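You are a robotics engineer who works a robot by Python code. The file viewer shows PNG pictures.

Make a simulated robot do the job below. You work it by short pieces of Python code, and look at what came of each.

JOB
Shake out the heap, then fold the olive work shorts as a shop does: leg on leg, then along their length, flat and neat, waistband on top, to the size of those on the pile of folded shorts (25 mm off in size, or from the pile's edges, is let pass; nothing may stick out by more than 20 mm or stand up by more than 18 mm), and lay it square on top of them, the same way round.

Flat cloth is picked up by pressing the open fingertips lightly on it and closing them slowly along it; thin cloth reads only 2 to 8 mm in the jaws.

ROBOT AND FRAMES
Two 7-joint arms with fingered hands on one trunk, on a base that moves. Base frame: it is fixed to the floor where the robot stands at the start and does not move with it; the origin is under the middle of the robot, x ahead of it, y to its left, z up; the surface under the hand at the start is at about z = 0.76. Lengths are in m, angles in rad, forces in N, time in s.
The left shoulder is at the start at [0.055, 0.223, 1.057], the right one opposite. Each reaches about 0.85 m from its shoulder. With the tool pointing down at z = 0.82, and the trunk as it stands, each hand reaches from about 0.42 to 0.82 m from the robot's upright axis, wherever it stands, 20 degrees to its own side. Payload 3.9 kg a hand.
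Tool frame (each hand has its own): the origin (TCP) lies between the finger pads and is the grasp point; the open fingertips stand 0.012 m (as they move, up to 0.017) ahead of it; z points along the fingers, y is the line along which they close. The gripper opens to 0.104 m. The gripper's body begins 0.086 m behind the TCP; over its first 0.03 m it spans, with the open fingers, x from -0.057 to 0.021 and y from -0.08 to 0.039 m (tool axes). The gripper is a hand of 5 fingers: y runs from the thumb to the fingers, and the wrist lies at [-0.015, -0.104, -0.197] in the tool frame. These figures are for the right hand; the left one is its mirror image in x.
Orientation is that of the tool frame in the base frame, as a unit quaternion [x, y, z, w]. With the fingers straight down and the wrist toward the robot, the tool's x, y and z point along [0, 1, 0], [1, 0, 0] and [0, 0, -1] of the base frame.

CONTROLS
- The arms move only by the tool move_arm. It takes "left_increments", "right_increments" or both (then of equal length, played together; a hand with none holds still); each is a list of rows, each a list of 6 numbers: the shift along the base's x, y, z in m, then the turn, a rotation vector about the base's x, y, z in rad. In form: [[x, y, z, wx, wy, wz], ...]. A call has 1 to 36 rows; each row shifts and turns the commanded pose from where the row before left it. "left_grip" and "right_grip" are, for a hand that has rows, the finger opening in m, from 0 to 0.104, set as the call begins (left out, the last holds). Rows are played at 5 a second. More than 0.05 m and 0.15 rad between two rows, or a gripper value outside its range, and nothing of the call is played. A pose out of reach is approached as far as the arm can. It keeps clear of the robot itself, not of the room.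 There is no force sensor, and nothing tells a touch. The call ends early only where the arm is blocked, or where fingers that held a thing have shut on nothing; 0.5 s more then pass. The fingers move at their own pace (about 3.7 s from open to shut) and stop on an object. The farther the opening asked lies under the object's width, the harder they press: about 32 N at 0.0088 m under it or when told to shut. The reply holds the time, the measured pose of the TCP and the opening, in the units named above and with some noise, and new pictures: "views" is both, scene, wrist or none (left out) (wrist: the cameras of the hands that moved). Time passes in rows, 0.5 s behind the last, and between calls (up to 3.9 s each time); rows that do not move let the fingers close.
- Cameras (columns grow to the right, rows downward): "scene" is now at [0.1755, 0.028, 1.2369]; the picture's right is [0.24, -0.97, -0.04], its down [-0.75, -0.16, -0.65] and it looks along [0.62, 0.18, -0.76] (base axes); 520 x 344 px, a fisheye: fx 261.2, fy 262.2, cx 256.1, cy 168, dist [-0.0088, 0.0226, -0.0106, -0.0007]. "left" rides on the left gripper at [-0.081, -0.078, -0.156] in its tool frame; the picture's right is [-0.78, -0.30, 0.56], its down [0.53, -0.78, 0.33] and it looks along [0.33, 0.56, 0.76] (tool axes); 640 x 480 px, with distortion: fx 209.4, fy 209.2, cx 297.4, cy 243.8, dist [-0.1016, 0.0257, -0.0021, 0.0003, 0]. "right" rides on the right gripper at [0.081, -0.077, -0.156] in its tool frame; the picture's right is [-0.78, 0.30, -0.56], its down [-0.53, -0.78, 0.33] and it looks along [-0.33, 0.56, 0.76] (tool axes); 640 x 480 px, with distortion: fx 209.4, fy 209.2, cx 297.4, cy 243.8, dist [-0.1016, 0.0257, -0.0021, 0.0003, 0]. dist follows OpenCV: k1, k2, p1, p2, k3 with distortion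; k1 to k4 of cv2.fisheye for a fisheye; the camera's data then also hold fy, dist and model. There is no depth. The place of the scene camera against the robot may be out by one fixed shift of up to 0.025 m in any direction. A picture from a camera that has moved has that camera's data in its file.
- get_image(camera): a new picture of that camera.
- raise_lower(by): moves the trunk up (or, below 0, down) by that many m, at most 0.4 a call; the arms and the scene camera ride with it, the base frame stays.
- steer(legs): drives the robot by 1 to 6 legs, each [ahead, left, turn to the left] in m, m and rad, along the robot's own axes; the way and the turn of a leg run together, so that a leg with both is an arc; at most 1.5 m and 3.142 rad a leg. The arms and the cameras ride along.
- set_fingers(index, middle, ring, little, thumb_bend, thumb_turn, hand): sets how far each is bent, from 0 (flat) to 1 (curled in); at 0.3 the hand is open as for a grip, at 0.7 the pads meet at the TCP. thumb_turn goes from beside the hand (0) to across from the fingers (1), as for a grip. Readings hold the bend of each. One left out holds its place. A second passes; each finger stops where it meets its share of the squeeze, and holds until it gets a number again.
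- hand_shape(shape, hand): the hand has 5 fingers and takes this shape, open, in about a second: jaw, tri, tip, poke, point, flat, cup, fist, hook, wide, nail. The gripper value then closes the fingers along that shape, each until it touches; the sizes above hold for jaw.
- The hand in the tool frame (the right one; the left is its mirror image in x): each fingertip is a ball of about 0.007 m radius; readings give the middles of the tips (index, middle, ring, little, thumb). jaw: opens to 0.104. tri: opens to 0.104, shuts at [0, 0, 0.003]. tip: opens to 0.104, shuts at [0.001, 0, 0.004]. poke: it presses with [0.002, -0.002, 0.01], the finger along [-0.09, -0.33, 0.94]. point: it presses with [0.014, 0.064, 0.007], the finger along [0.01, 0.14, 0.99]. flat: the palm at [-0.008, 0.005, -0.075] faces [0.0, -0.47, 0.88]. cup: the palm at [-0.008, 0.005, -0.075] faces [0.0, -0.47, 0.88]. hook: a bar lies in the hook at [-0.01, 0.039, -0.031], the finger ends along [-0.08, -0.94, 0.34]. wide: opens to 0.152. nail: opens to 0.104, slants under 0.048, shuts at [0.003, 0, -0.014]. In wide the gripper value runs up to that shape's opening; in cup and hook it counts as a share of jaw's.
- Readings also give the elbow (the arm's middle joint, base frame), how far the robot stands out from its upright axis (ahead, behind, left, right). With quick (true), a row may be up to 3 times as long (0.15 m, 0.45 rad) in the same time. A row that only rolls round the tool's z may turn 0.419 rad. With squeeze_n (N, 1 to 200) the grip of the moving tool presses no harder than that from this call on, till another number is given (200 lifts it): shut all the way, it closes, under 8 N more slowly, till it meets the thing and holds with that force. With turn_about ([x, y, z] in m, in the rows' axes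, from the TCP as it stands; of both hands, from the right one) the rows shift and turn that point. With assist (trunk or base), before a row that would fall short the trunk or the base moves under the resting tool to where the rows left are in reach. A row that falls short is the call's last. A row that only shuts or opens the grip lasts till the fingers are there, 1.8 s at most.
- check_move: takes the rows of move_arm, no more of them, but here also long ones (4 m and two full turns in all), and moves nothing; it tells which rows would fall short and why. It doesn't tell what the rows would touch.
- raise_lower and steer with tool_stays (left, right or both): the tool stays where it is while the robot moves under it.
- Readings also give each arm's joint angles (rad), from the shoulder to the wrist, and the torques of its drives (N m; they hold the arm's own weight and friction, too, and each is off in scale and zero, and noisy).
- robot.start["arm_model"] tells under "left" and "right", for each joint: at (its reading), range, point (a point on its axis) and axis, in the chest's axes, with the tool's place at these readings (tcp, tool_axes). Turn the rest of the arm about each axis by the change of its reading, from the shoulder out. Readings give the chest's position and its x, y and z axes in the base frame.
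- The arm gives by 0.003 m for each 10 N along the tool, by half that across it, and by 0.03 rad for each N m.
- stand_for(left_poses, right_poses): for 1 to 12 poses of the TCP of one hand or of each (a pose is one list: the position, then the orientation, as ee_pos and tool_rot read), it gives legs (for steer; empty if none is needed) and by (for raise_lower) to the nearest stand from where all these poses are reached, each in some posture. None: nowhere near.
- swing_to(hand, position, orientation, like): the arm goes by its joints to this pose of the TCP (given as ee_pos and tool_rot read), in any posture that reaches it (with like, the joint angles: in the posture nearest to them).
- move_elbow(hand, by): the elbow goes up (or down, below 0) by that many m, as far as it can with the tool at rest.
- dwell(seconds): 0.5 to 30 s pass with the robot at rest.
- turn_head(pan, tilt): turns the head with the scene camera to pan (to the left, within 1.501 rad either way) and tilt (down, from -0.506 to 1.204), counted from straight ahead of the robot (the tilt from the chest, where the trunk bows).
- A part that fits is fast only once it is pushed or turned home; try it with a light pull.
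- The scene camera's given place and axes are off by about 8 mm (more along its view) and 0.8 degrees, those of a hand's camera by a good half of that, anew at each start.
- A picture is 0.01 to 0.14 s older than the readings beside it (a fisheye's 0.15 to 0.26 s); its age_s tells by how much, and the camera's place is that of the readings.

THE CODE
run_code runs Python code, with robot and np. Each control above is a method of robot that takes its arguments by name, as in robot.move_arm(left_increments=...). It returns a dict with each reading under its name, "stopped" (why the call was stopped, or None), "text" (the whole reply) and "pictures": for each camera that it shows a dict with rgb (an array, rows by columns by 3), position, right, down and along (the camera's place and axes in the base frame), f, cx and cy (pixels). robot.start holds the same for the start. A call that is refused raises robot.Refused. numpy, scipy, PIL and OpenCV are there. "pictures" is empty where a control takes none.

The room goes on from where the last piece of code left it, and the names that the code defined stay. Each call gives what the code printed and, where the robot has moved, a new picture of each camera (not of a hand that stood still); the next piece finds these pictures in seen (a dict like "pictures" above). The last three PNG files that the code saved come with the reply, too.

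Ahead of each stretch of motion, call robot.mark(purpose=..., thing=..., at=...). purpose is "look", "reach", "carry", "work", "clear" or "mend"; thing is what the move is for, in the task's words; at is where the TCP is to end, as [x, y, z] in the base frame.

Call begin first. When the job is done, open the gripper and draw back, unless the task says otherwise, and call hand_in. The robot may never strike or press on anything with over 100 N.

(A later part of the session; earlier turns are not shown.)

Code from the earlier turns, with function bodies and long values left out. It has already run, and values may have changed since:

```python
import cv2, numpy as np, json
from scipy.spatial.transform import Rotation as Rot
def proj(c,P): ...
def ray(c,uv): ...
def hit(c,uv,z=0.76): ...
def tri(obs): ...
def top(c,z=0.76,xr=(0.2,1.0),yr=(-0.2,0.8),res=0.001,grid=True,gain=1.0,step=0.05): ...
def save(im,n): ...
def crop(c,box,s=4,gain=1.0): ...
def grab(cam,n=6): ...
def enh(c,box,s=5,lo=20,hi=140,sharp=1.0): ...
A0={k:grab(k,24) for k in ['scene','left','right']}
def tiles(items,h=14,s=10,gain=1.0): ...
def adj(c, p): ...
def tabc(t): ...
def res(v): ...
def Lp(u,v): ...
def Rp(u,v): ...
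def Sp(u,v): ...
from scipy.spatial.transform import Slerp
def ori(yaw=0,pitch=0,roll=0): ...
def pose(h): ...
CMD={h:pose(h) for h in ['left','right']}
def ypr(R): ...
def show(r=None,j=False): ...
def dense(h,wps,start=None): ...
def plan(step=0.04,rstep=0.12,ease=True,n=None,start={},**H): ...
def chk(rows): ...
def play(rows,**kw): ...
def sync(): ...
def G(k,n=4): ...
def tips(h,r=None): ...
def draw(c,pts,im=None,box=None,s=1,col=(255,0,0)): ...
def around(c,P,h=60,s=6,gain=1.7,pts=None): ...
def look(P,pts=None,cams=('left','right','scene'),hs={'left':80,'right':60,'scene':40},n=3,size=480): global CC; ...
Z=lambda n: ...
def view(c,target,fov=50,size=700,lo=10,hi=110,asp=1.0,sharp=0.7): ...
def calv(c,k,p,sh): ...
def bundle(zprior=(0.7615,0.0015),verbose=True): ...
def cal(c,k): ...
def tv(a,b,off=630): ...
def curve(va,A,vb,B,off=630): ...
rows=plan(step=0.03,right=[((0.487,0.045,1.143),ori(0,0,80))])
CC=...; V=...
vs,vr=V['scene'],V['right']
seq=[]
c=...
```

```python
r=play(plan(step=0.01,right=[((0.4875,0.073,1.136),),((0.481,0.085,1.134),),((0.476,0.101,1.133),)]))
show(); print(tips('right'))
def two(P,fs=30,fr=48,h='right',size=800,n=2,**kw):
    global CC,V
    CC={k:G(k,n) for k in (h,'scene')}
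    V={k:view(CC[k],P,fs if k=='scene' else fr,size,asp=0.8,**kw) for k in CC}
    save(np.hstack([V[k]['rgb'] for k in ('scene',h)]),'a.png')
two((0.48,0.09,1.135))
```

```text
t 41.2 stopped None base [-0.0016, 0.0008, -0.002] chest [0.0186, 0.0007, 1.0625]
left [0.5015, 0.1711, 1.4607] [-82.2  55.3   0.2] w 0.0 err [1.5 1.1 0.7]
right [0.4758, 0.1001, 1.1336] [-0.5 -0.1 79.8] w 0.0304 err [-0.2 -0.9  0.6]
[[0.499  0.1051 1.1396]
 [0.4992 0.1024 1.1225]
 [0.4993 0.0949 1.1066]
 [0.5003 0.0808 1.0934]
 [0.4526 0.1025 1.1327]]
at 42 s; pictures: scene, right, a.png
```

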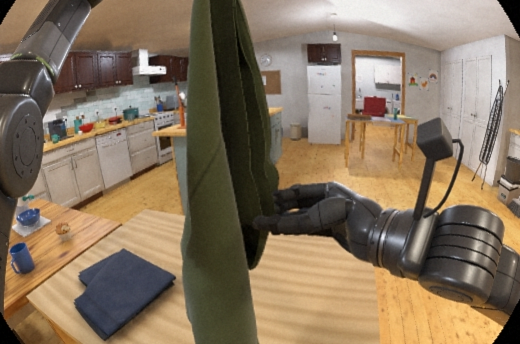

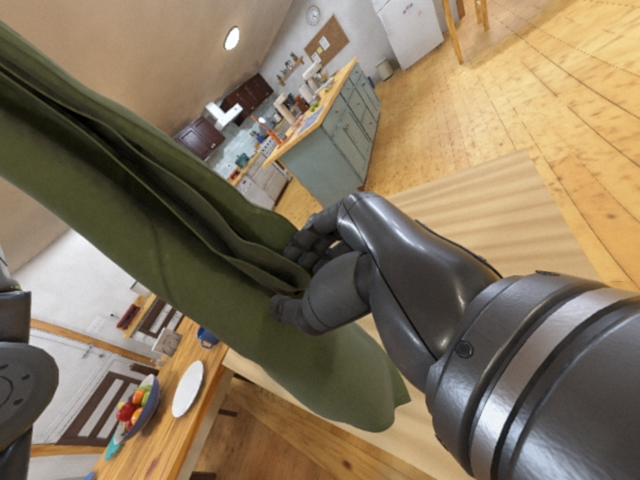

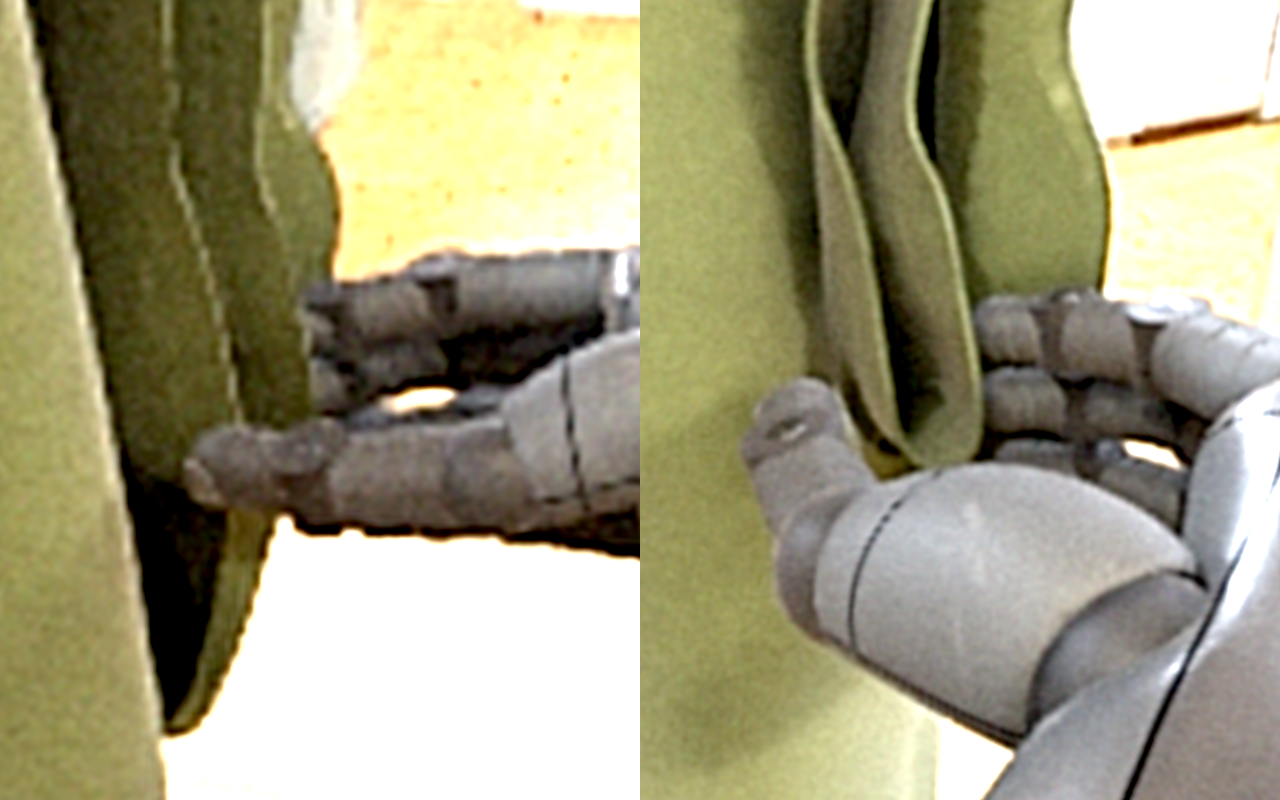

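```python
rows=plan(step=0.004,n=2,right=[((0.475,0.108,1.134),)])
r=play({'right':np.vstack([rows['right'],Z(5)])},right_grip=0.0)
show(j=True); print(r['right_fingertips'])
two((0.48,0.1,1.135))
```

```text
t 44.7 stopped None base [-0.0016, 0.0008, -0.002] chest [0.0186, 0.0008, 1.0625]
left [0.5015, 0.1712, 1.4607] [-82.2  55.3   0.2] w 0.0 err [1.5 1.2 0.7]
   q [2.426, 0.328, -0.545, 0.227, 2.086, -1.658, -0.696] tq [13.63, -3.8, 2.39, 2.49, 0.75, 1.56, 0.04] elb [0.285, 0.319, 1.271] bend [0.65, 0.71, 0.72, 0.72, 0.7, 1.0]
right [0.4741, 0.1073, 1.1352] [-0.2 -0.1 79.8] w 0.0 err [-0.9 -0.7  1.2]
   q [1.492, 0.435, -0.949, 2.087, -2.388, 0.958, -0.956] tq [16.7, 0.65, 7.29, -0.57, -0.85, -1.0, -0.11] elb [0.354, -0.346, 0.996] bend [0.69, 0.71, 0.72, 0.72, 0.7, 1.0]
[[0.0062, 0.0035, 0.0036], [-0.0094, 0.0013, 0.0039], [-0.0265, -0.0006, 0.0009], [-0.0429, 0.0019, -0.012], [-0.0009, -0.0066, 0.0038]]
at 45 s; pictures: scene, right, a.png
```

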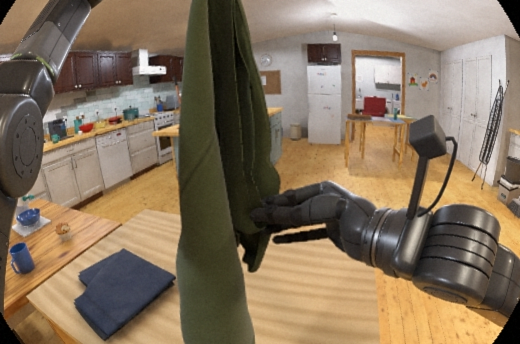

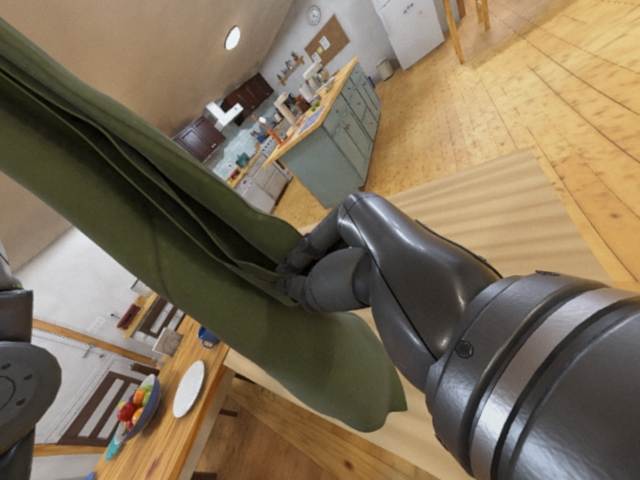

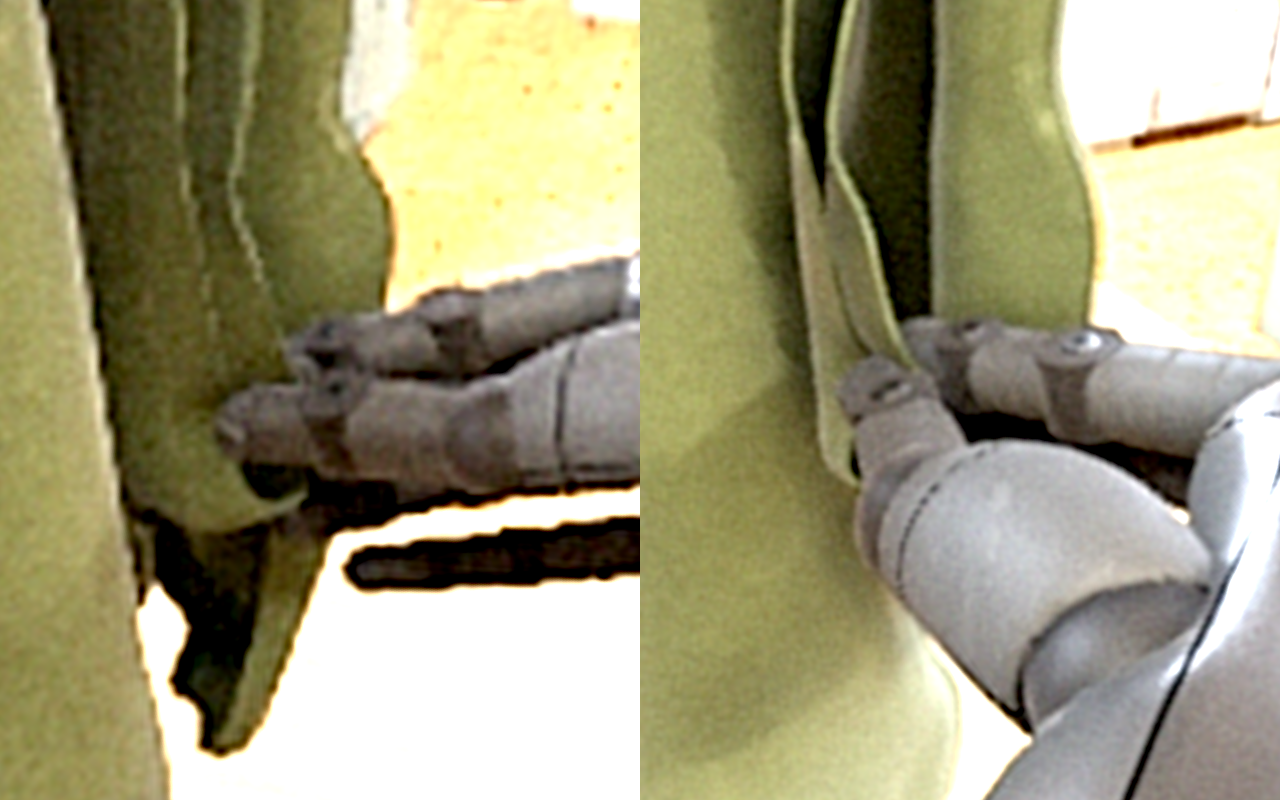

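```python
two(pose('right')[0]+[0,0.005,0],fs=16,fr=24,n=10,lo=5,hi=80)
print(tips('right'))
```

```text
[[0.4776 0.1119 1.1407]
 [0.4754 0.1095 1.1253]
 [0.4734 0.1035 1.109 ]
 [0.4759 0.0879 1.0951]
 [0.4675 0.1109 1.1337]]
at 47 s; pictures: a.png
```

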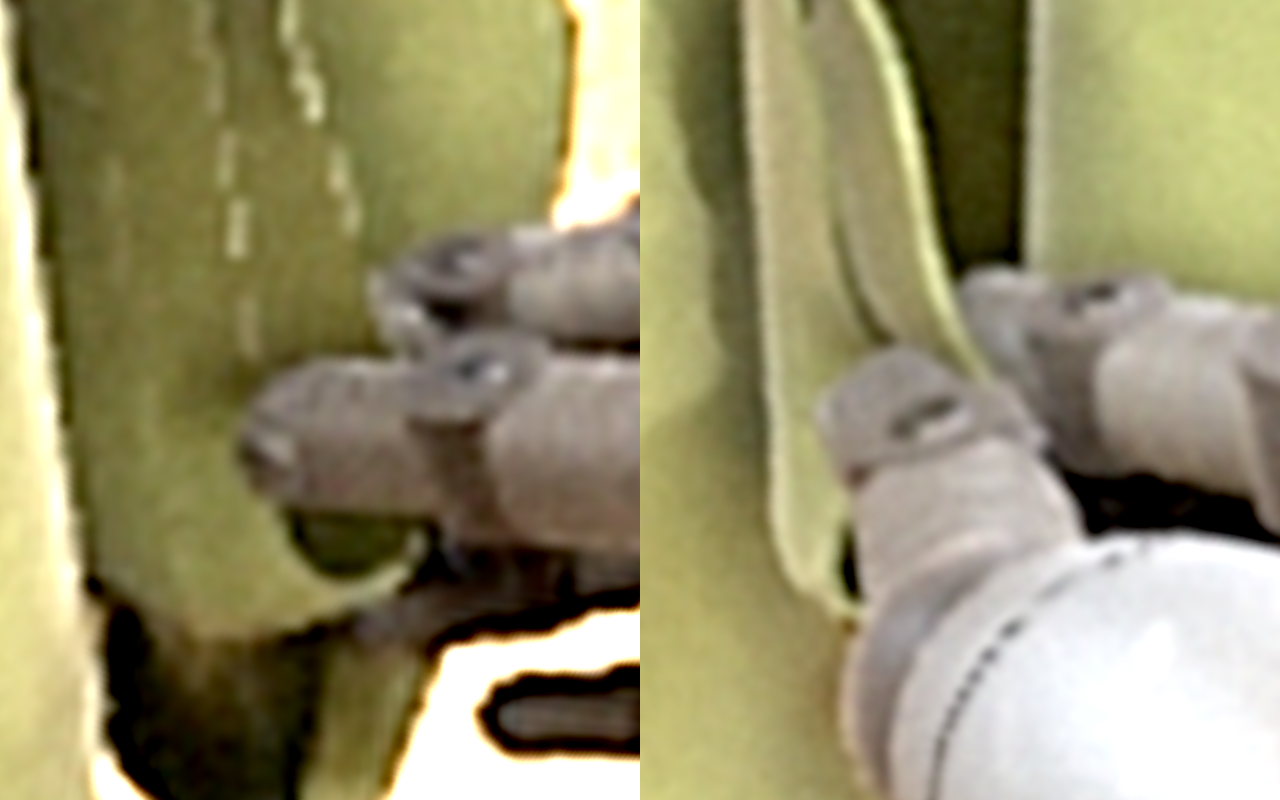

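```python
robot.mark(purpose='mend',thing='grip on the second waistband corner, to hold both layers',at=[0.486,0.112,1.134])
rows=plan(step=0.004,rstep=0.06,right=[((0.487,0.112,1.134),ori(-12,0,80))])
r=play({'right':np.vstack([rows['right'],Z(3)])},right_grip=0.034)
show(); print(tips('right'))
_=grab('scene',8)
two(pose('right')[0],fs=24,fr=36,n=2,lo=5,hi=90)
```

```text
t 48.4 stopped None base [-0.0016, 0.0008, -0.002] chest [0.0186, 0.001, 1.0625]
left [0.5014, 0.1713, 1.4607] [-82.2  55.3   0.2] w 0.0 err [1.4 1.3 0.7]
right [0.4865, 0.1112, 1.1354] [-12.3   0.   79.7] w 0.0352 err [-0.5 -0.8  1.4]
[[0.51   0.1108 1.1406]
 [0.5109 0.1077 1.1236]
 [0.5092 0.1015 1.1077]
 [0.5086 0.0866 1.0959]
 [0.4629 0.1193 1.1347]]
at 50 s; pictures: scene, right, a.png
```

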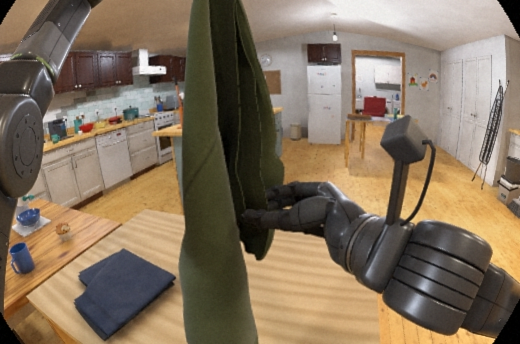

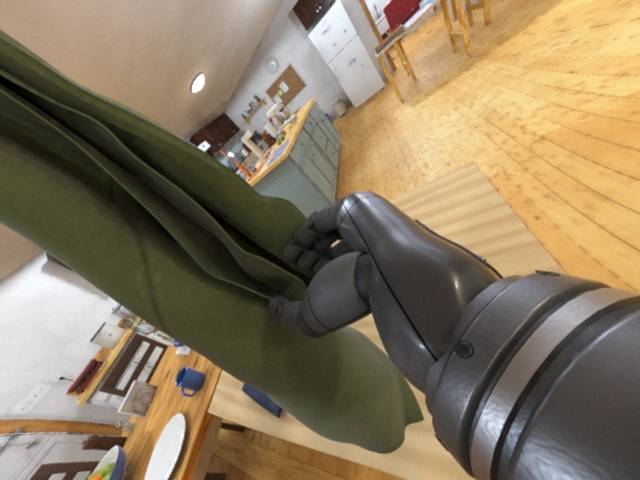

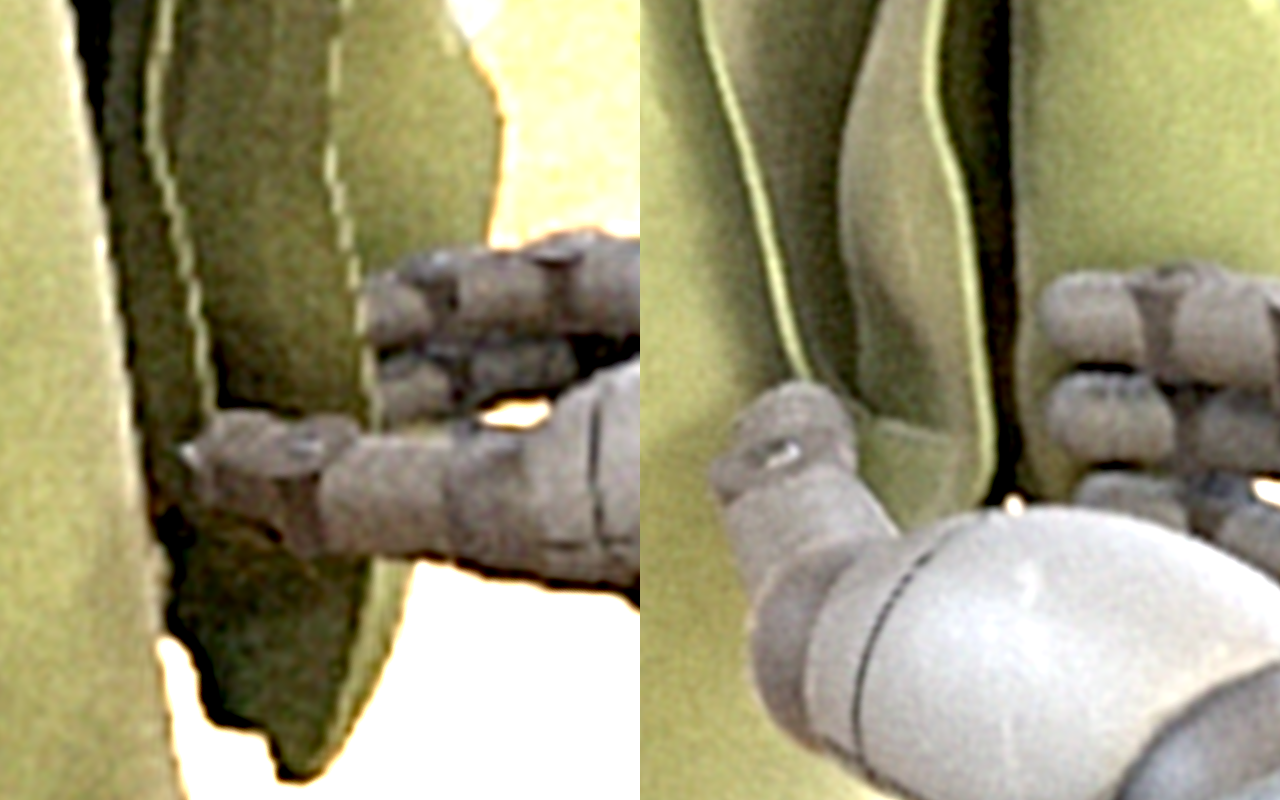

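```python
vs,vr=V['scene'],V['right']
print('near layer'); curve(vs,[(163,20),(153,120),(180,230),(200,320),(212,400)],vr,[(690,-60),(707,10),(740,130),(770,250),(790,330),(808,385)],off=640)
print('far layer'); curve(vs,[(340,20),(330,150),(350,250),(365,350),(375,410)],vr,[(945,-60),(935,0),(930,90),(958,200),(975,320),(988,450),(975,505)],off=640)
two(pose('right')[0],fs=45,fr=70,n=2,lo=5,hi=90)
```

```text
near layer
(163, 20) [0.4597 0.1284 1.2061] 0.0031
(153, 120) [0.4623 0.1315 1.1928] 0.0001
(180, 230) [0.464  0.1284 1.1743] 0.0001
(200, 320) [0.4652 0.1259 1.1585] 0.0
(212, 400) [0.4677 0.1251 1.1429] 0.0
far layer
(340, 20) [0.4802 0.1064 1.2045] 0.0008
(330, 150) [0.4789 0.1076 1.1844] 0.0
(350, 250) [0.4814 0.1048 1.1664] 0.0
(365, 350) [0.4822 0.1022 1.1481] 0.0001
(375, 410) [0.482  0.1003 1.1371] 0.0001
at 50 s; pictures: a.png
```

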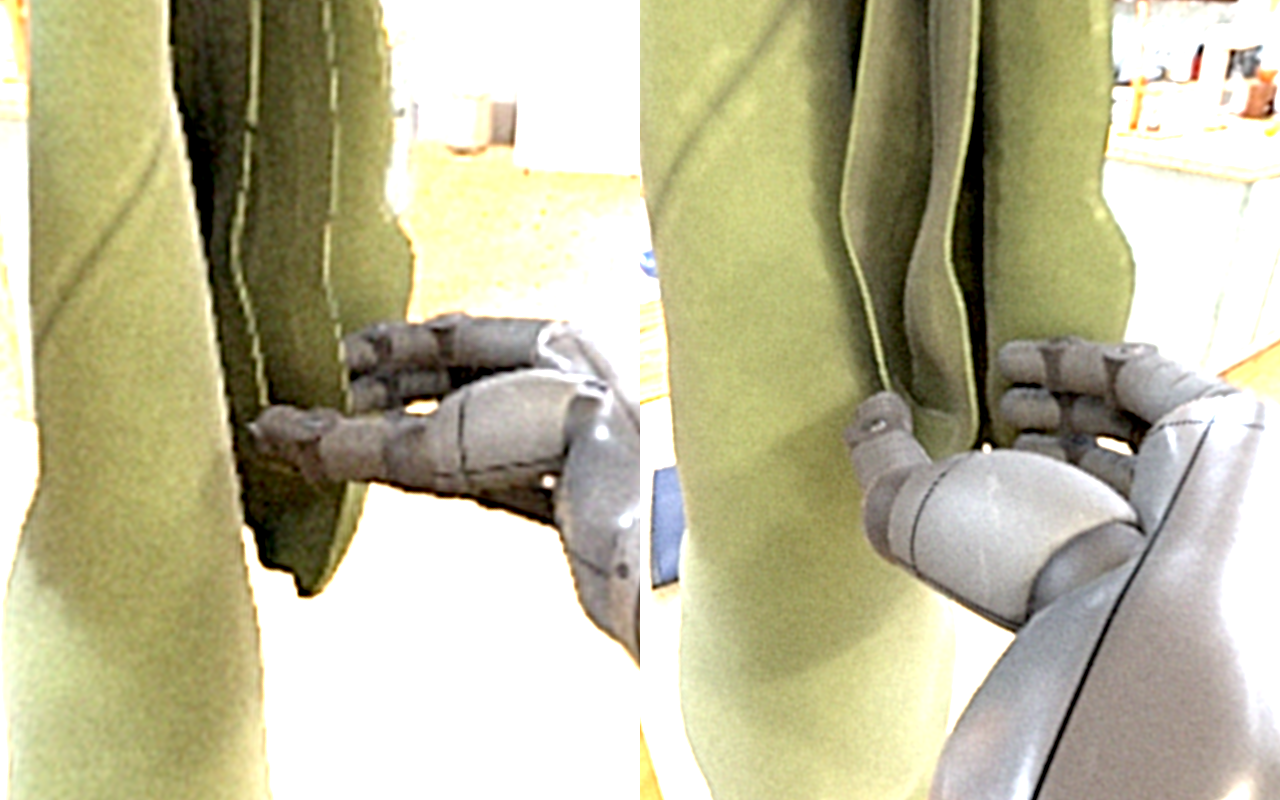

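```python
rows=plan(step=0.006,rstep=0.06,right=[((0.480,0.097,1.134),ori(-12,0,80))])
r=play({'right':np.vstack([rows['right'],Z(2)])},right_grip=0.052)
show(); print(tips('right'))
_=grab('scene',10)
two(pose('right')[0],fs=30,fr=48,n=2,lo=5,hi=90)
```

```text
t 51.3 stopped None base [-0.0016, 0.0008, -0.002] chest [0.0186, 0.0009, 1.0625]
left [0.5015, 0.1712, 1.4606] [-82.1  55.3   0. ] w 0.0 err [1.5 1.2 0.6]
right [0.4794, 0.096, 1.1352] [-12.2  -0.1  79.8] w 0.0515 err [-0.6 -1.   1.2]
[[0.5123 0.0937 1.1402]
 [0.5126 0.0911 1.1233]
 [0.5124 0.0835 1.108 ]
 [0.5094 0.0697 1.0957]
 [0.4464 0.1065 1.1349]]
at 53 s; pictures: scene, right, a.png
```

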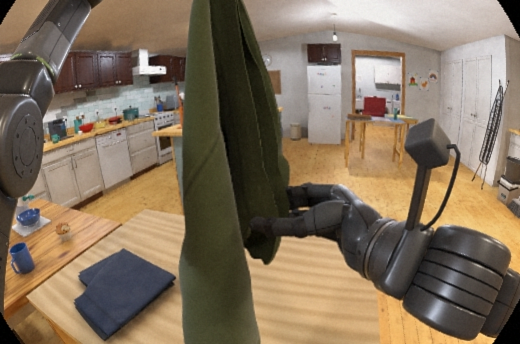

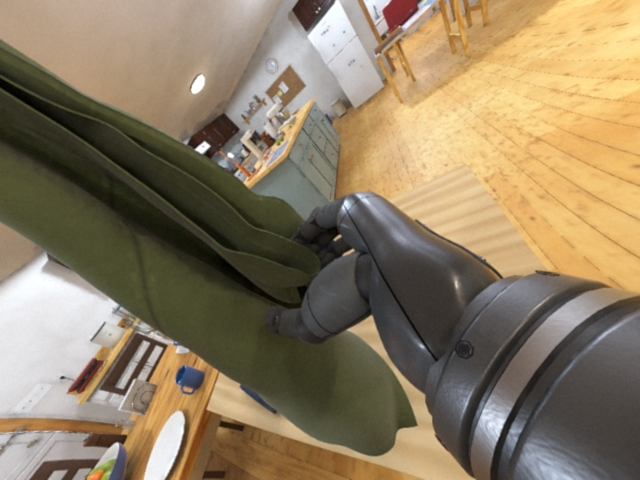

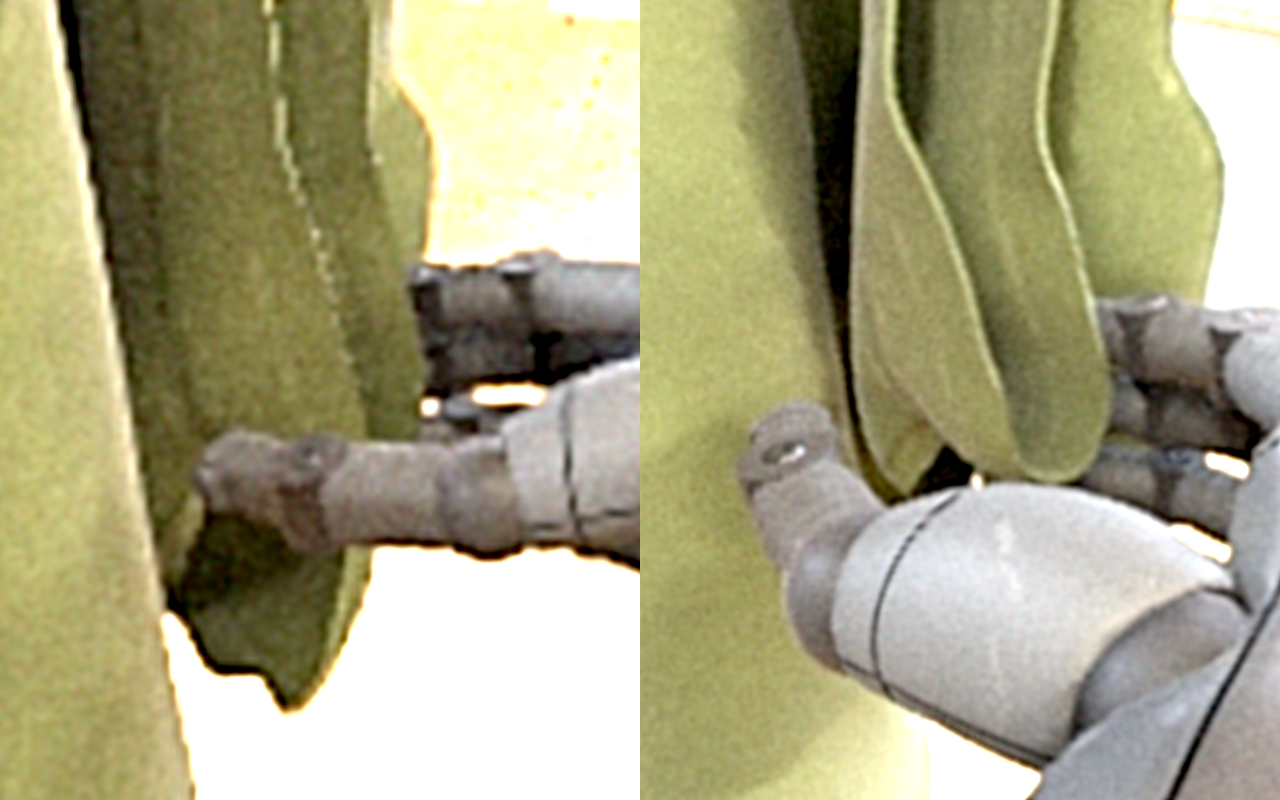

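```python
rows=plan(step=0.006,rstep=0.06,n=4,right=[((0.490,0.109,1.135),ori(-14,0,80))])
r=play({'right':np.vstack([rows['right'],Z(7)])},right_grip=0.0)
show(j=True); print(tips('right'),r['right_fingertips'])
two(pose('right')[0],fs=24,fr=36,n=4,lo=5,hi=90)
```

```text
t 59.5 stopped None base [-0.0016, 0.0008, -0.002] chest [0.0186, 0.0009, 1.0625]
left [0.5015, 0.1713, 1.4606] [-82.2  55.3   0.2] w 0.0 err [1.5 1.3 0.6]
   q [2.426, 0.328, -0.545, 0.227, 2.086, -1.658, -0.696] tq [13.52, -3.6, 1.95, 2.77, 0.74, 1.53, 0.04] elb [0.285, 0.319, 1.271] bend [0.65, 0.71, 0.72, 0.72, 0.7, 1.0]
right [0.4893, 0.1081, 1.1357] [-13.9  -0.2  79.7] w 0.0 err [-0.7 -0.9  0.7]
   q [1.51, 0.335, -0.979, 2.126, -2.651, 1.241, -0.756] tq [16.55, 0.45, 7.16, -0.52, -1.23, -0.74, -0.11] elb [0.365, -0.315, 0.999] bend [0.7, 0.71, 0.72, 0.72, 0.7, 1.0]
[[0.4944 0.1131 1.1409]
 [0.4907 0.111  1.1246]
 [0.4867 0.1033 1.1085]
 [0.4866 0.089  1.0966]
 [0.4809 0.1146 1.1349]] [[0.0062, 0.0037, 0.005], [-0.0104, 0.0007, 0.0051], [-0.0277, -0.0013, -0.0004], [-0.0419, 0.0021, -0.0119], [-0.0001, -0.0097, 0.0044]]
at 60 s; pictures: scene, right, a.png
```

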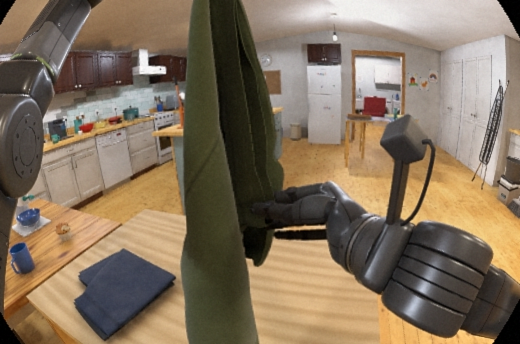

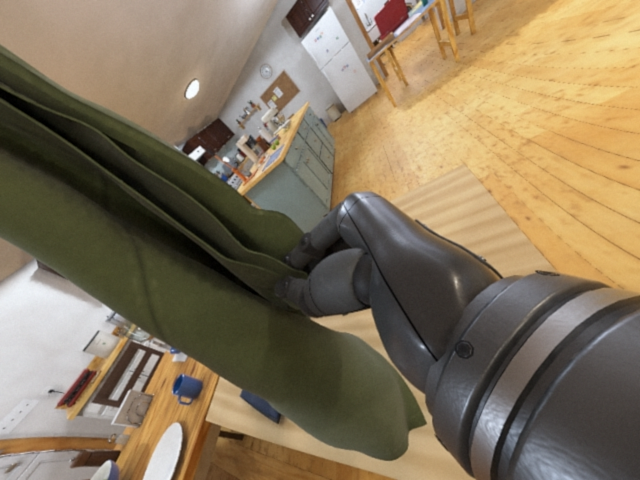

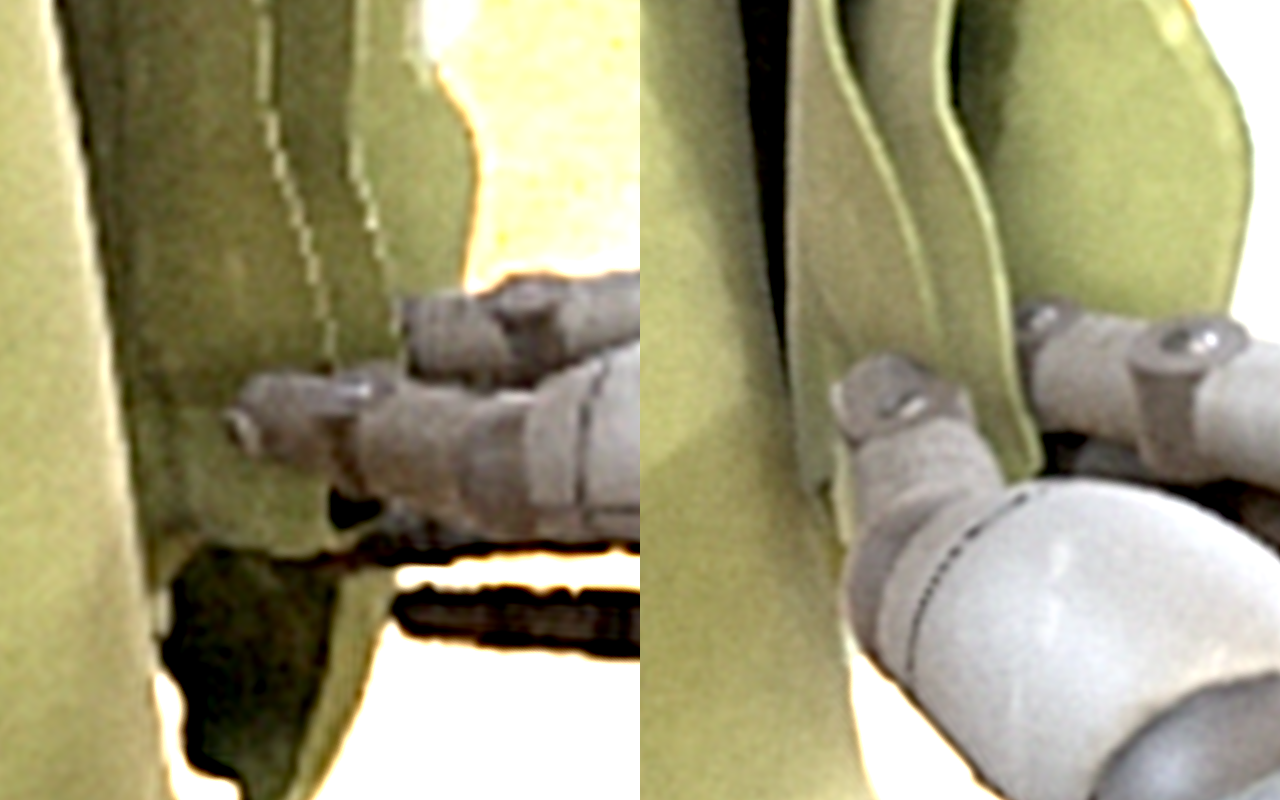

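```python
def slerp(a,b,t): return Slerp([0,1],Rot.concatenate([a,b]))(t)
pl,ql=CMD['left']; pr,qr=CMD['right']
m0=(pl+pr)/2; d0=(pl-pr); D0=np.linalg.norm(d0); a0=np.arctan2(d0[2],d0[1]); print(D0,np.degrees(a0))
m1=np.array([0.54,0.11,1.35]); QL=ori(-25,35,-5); QR=ori(15,35,15)
WL=[];WR=[]
for t in np.linspace(0,1,6)[1:]:
    a=a0*(1-t); D=D0+(0.325-D0)*t-0.012*np.sin(np.pi*t); m=m0+(m1-m0)*t
    d=np.array([d0[0]*(1-t),D*np.cos(a),D*np.sin(a)])
    WL.append((m+d/2,slerp(ql,QL,t))); WR.append((m-d/2,slerp(qr,QR,t)))
rows=plan(step=0.03,rstep=0.1,left=WL,right=WR); print(len(rows['left']))
c=chk(rows)
if 'every row' in c['text']:
    robot.mark(purpose='work',thing='olive shorts: spread by the waistband and shake out',at=list(map(float,WR[-1][0])))
    r=play(rows); show(j=True)
```

```text
0.33082623837900155 79.36970088604922
14
every row is in reach
left fingertips at the last pose, as now bent (base frame): [[0.544, 0.261, 1.35], [0.547, 0.278, 1.348], [0.551, 0.296, 1.348], [0.553, 0.314, 1.359], [0.535, 0.271, 1.345]]
right fingertips at the last pose, as now bent (base frame): [[0.54, -0.045, 1.351], [0.545, -0.062, 1.346], [0.549, -0.079, 1.345], [0.552, -0.096, 1.353], [0.534, -0.054, 1.343]]
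t 66.8 stopped None base [-0.0016, 0.0008, -0.002] chest [0.0182, 0.001, 1.0625]
left [0.5394, 0.272, 1.3502] [-23.4  35.2  -3.9] w 0.0 err [-0.6 -0.5  0.2]
   q [2.281, 0.848, -0.967, 1.307, 1.564, -1.379, 0.19] tq [10.8, -5.13, 5.99, -0.76, -0.27, 1.59, 0.1] elb [0.245, 0.458, 1.186] bend [0.65, 0.7, 0.72, 0.72, 0.7, 1.0]
right [0.539, -0.0527, 1.3511] [14.7 35.2 15.4] w 0.0 err [-1.  -0.2  1.1]
   q [2.26, 0.478, -0.977, 1.44, -1.88, 1.351, -2.346] tq [16.27, 0.67, 6.14, -2.29, -1.0, -1.2, -0.04] elb [0.307, -0.359, 1.217] bend [0.68, 0.72, 0.72, 0.72, 0.71, 1.0]
at 67 s; pictures: scene, right, left
```

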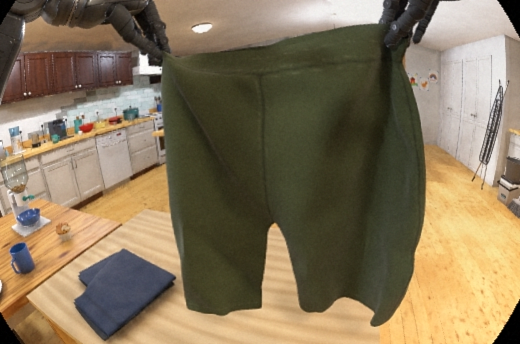

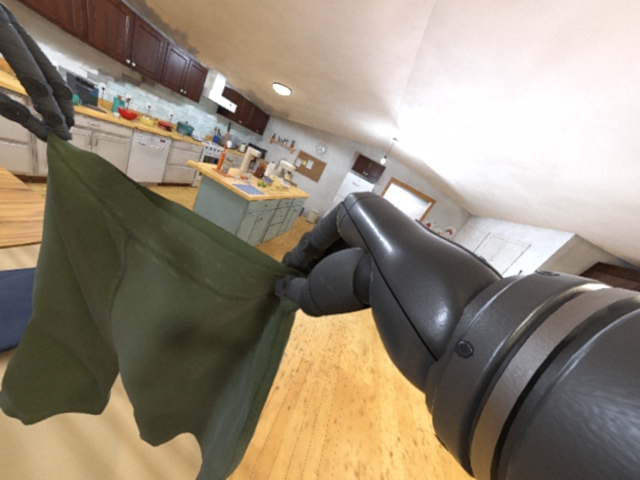

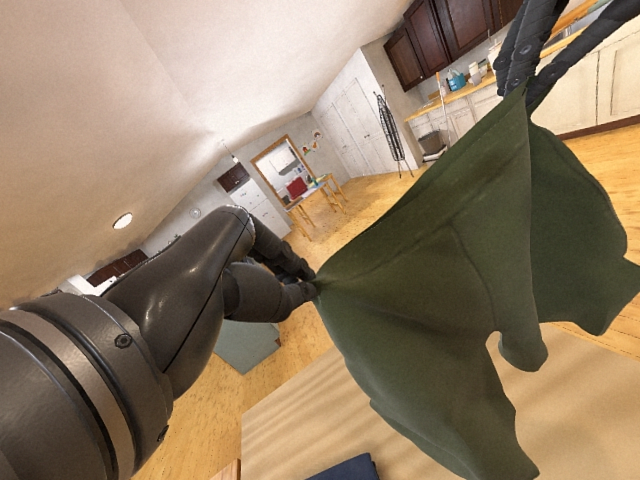

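```python
_=grab('scene',15)
CC={k:G(k,3) for k in ('left','right','scene')}
save(enh(CC['scene'],(130,0,460,344),3,10,100,0.7),'a.png')
save(np.hstack([view(CC['left'],(0.54,0.08,1.17),100,800,asp=0.9)['rgb'],view(CC['right'],(0.54,0.13,1.17),100,800,asp=0.9)['rgb']]),'b.png')
```

```text
at 73 s; pictures: a.png, b.png
```

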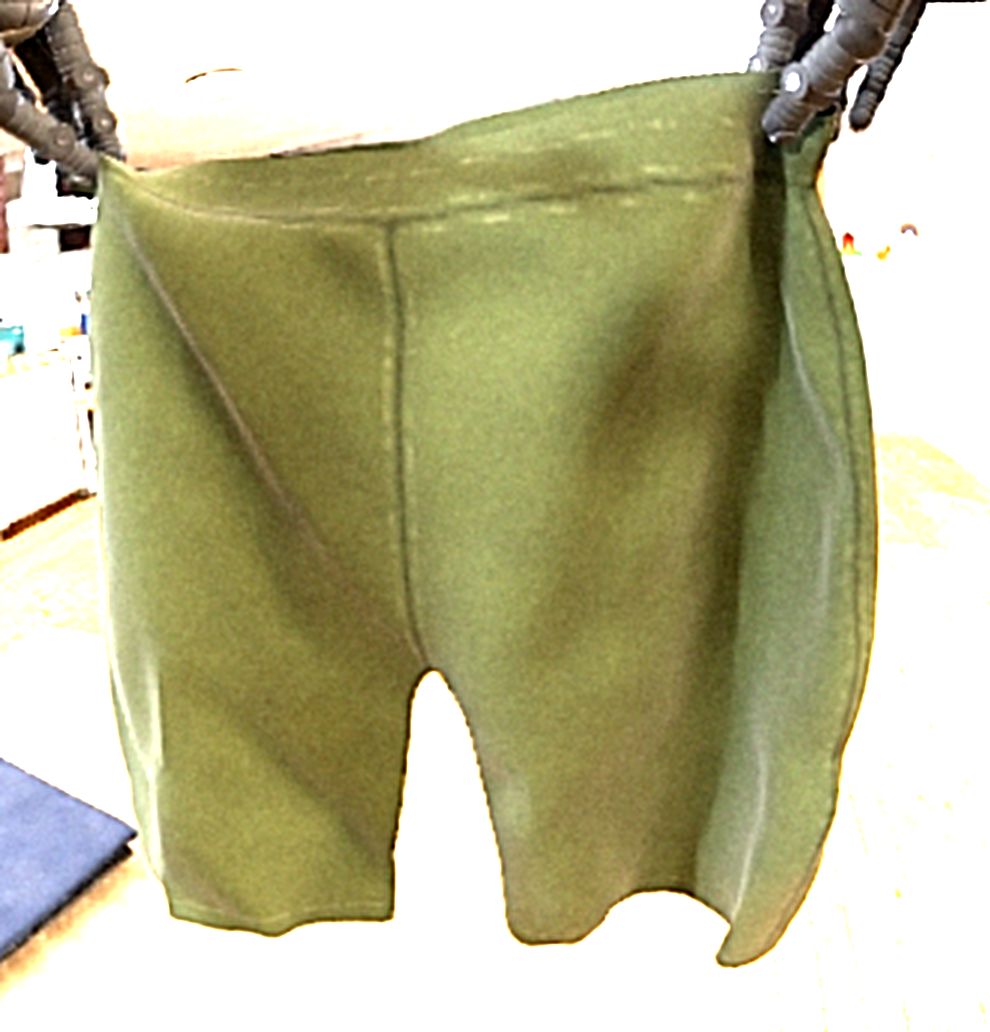

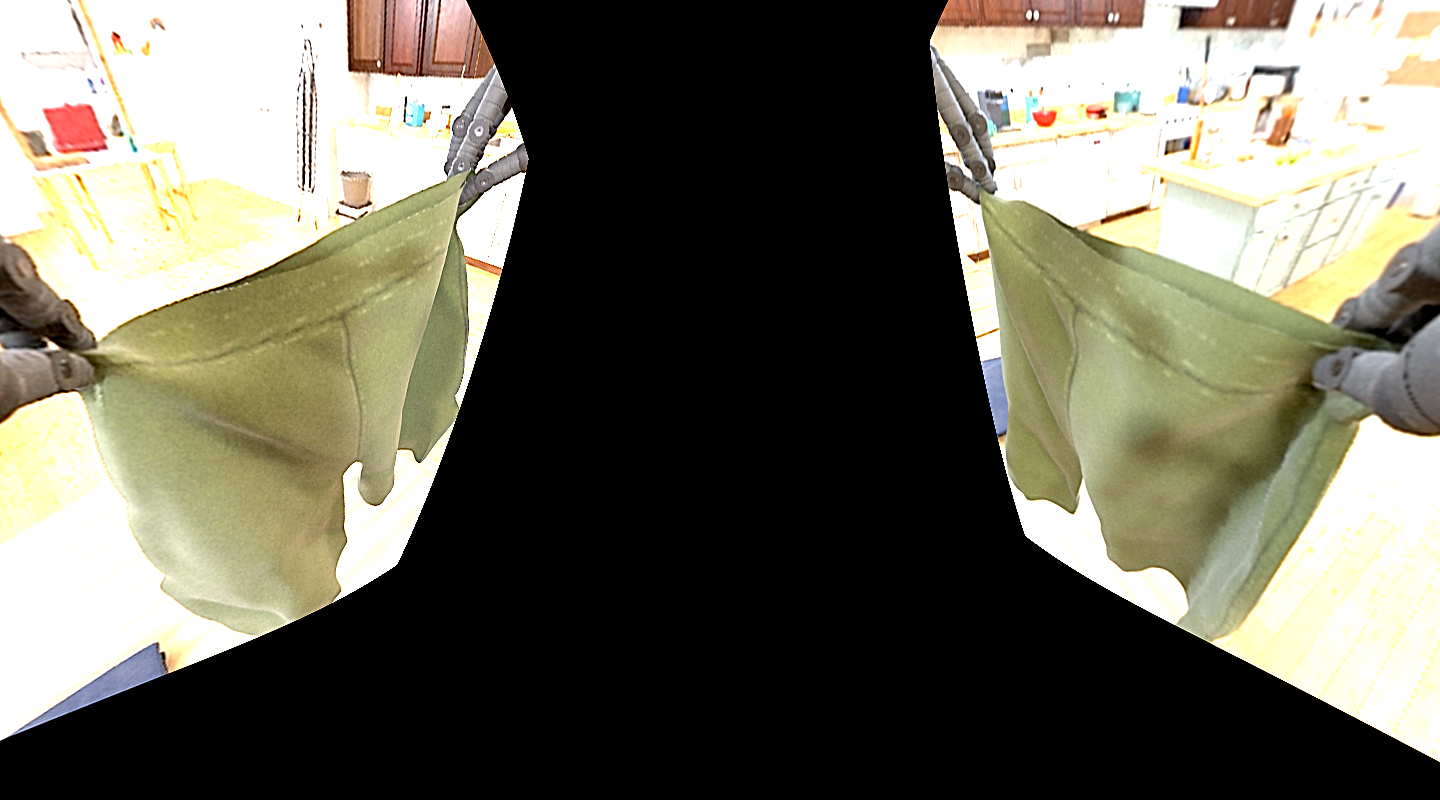

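```python
rows=plan(step=0.02,rstep=0.12,left=[((0.54,0.277,1.35),ori(20,35,-5))],right=[((0.54,-0.060,1.35),ori(22,35,10))])
sh=np.array([[0.03,0,0.05],[-0.05,0,-0.09],[0.05,0,0.09],[-0.05,0,-0.09],[0.02,0,0.04],[0,0,0]]); sh=np.hstack([sh,np.zeros((6,3))])
rows={h:np.vstack([v,sh]) for h,v in rows.items()}
c=chk(rows)
if 'every row' in c['text']:
    r=play(rows,quick=True); show(j=True)
    _=grab('scene',20)
    CC={k:G(k,2) for k in ('left','right','scene')}
    save(enh(CC['scene'],(130,0,460,344),3,10,100,0.7),'a.png')
```

```text
every row is in reach
left fingertips at the last pose, as now bent (base frame): [[0.55, 0.272, 1.351], [0.542, 0.287, 1.348], [0.531, 0.302, 1.348], [0.52, 0.316, 1.359], [0.537, 0.273, 1.345]]
right fingertips at the last pose, as now bent (base frame): [[0.541, -0.051, 1.35], [0.546, -0.069, 1.346], [0.551, -0.086, 1.346], [0.555, -0.102, 1.356], [0.534, -0.061, 1.344]]
t 79.2 stopped None base [-0.0016, 0.0008, -0.002] chest [0.0178, 0.0006, 1.0629]
left [0.5383, 0.2753, 1.3513] [22.1 34.8 -3.8] w 0.0 err [-1.7 -1.7  1.3]
   q [2.463, 0.693, -1.244, 1.496, 0.958, -1.742, 0.895] tq [10.23, -1.39, 5.58, -2.19, -1.31, 0.51, -0.14] elb [0.247, 0.418, 1.239] bend [0.66, 0.7, 0.72, 0.72, 0.7, 1.0]
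right [0.5388, -0.06, 1.3499] [21.7 35.2 10.2] w 0.0 err [-1.2  0.  -0.1]
   q [2.257, 0.492, -0.972, 1.415, -1.819, 1.335, -2.484] tq [16.87, 1.85, 6.14, -2.67, -1.68, -0.85, -0.14] elb [0.306, -0.363, 1.216] bend [0.68, 0.72, 0.72, 0.72, 0.71, 1.0]
at 82 s; pictures: scene, right, left, a.png
```

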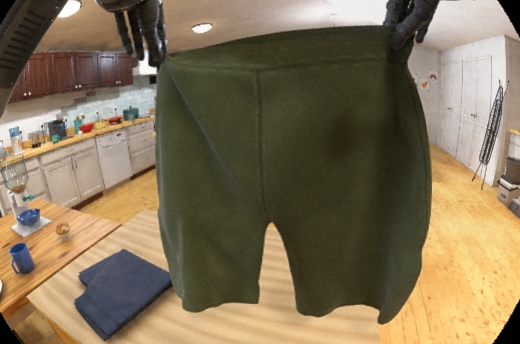

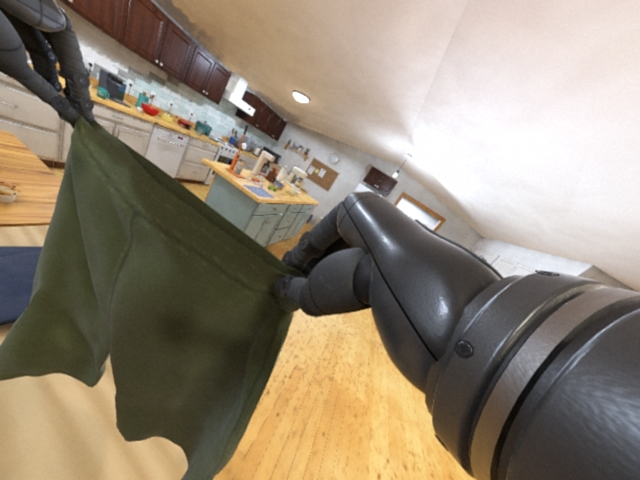

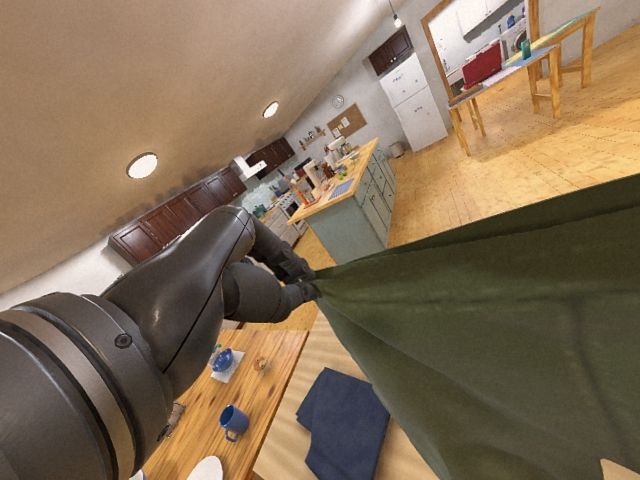

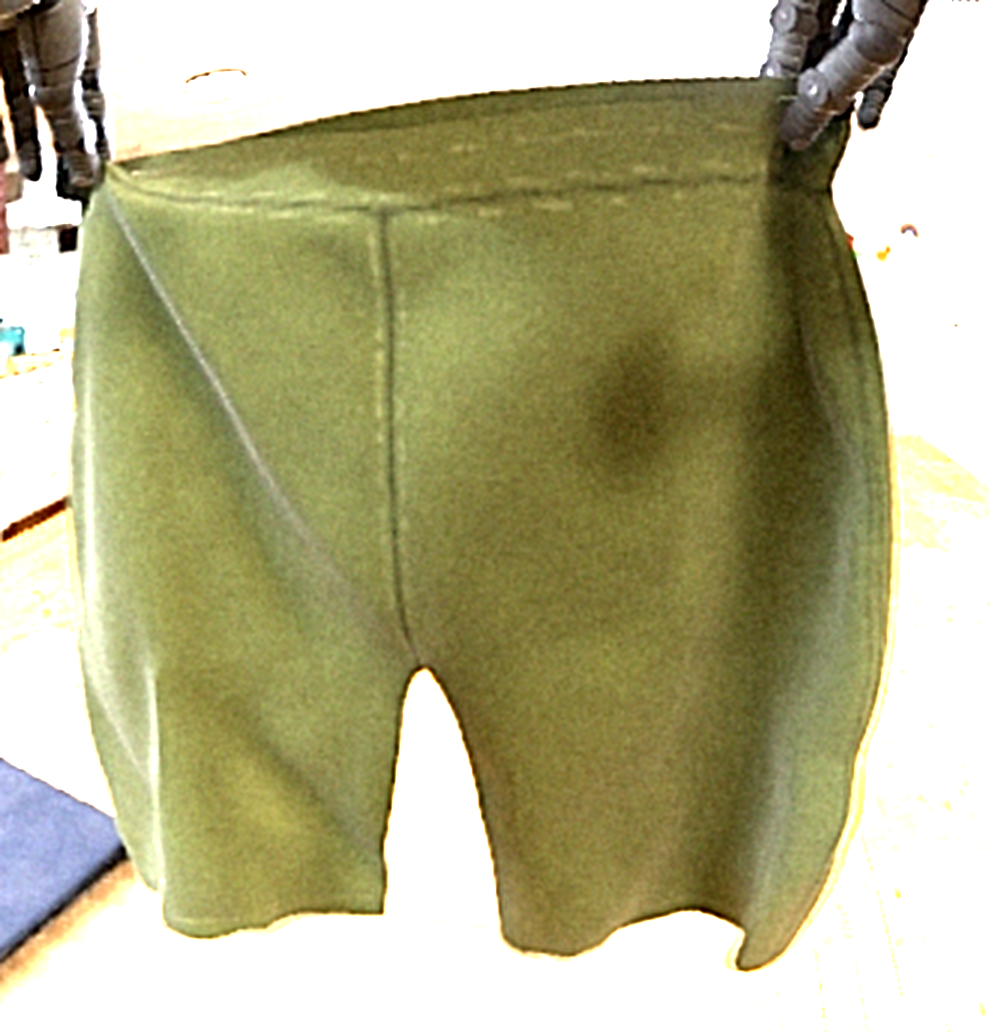

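```python
def hitx(c,uv,x):
    D=ray(c,uv); t=(x-c['position'][0])/D[:,0]; return c['position']+D*t[:,None]
f=lambda u,v:(130+u/3-.33,v/3-.33)
print(hitx(CC['scene'],[f(425,665),f(383,912),f(505,945),f(380,128),f(380,208)],0.54))
LP=G('left',10)
save(top(LP,z=0.788,xr=(0.33,0.85),yr=(0.35,0.85),res=0.0006,gain=1.8),'a.png')
```

```text
[[0.54   0.1075 1.0844]
 [0.54   0.1375 0.8928]
 [0.54   0.0573 0.8742]
 [0.54   0.1197 1.3423]
 [0.54   0.1213 1.3061]]
at 87 s; pictures: a.png
```

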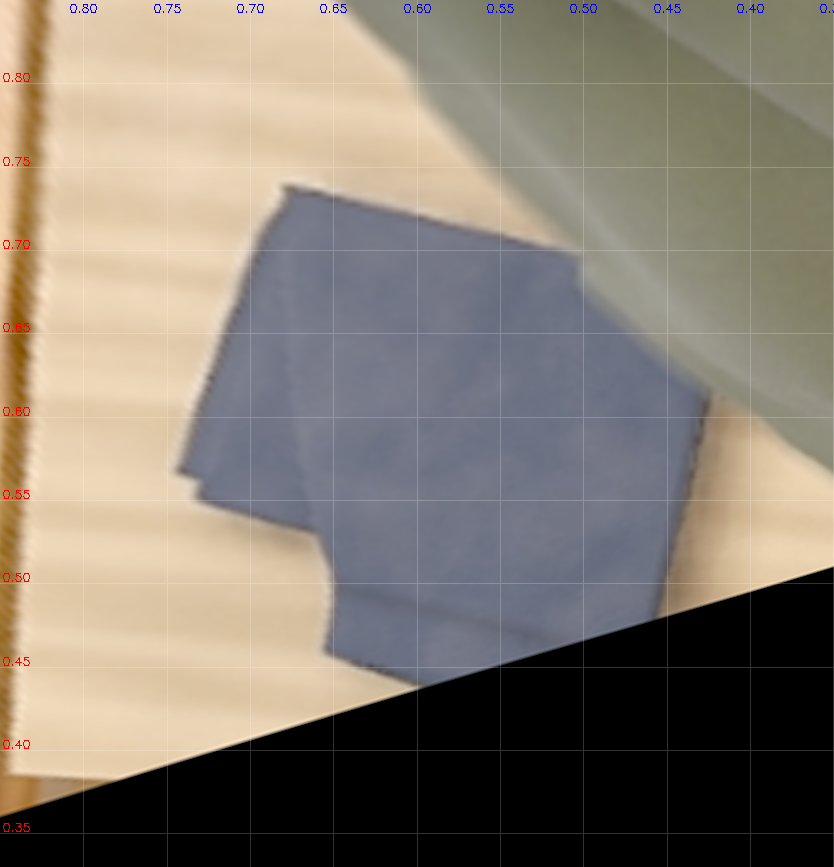

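```python
C0={k:cal(A0[k],k) for k in A0}
print('feet',hit(C0['scene'],[(303,318),(132,257),(22,255),(40,227)],0.0))
save(crop(C0['scene'],(0,150,400,344),3,1.2),'a.png')
save(np.hstack([top(C0[k],z=0.3,xr=(-0.3,0.5),yr=(-0.4,0.4),res=0.0016,step=0.1) for k in ('left','right','scene')]),'b.png')
def P7(p,o): return list(map(float,p))+o.as_quat().tolist()
Lp_=[P7((0.82,-0.06,0.775),ori(-75,0,0)),P7((0.82,0.12,0.92),ori(-75)),P7((0.83,0.29,0.78),ori(-75))]
Rp_=[P7((0.41,-0.15,0.775),ori(75)),P7((0.42,0.13,1.0),ori(75)),P7((0.44,0.41,0.78),ori(75))]
try: print(robot.stand_for(left_poses=Lp_,right_poses=Rp_)['text'])
except Exception as e: print(e)
```

```text
feet [[ 0.3394 -0.0855  0.    ]
 [ 0.4063  0.8274  0.    ]
 [ 0.0836  1.6862  0.    ]
 [ 0.3271  1.6535  0.    ]]
legs: None
by: None
at 91 s; pictures: scene, a.png, b.png
```

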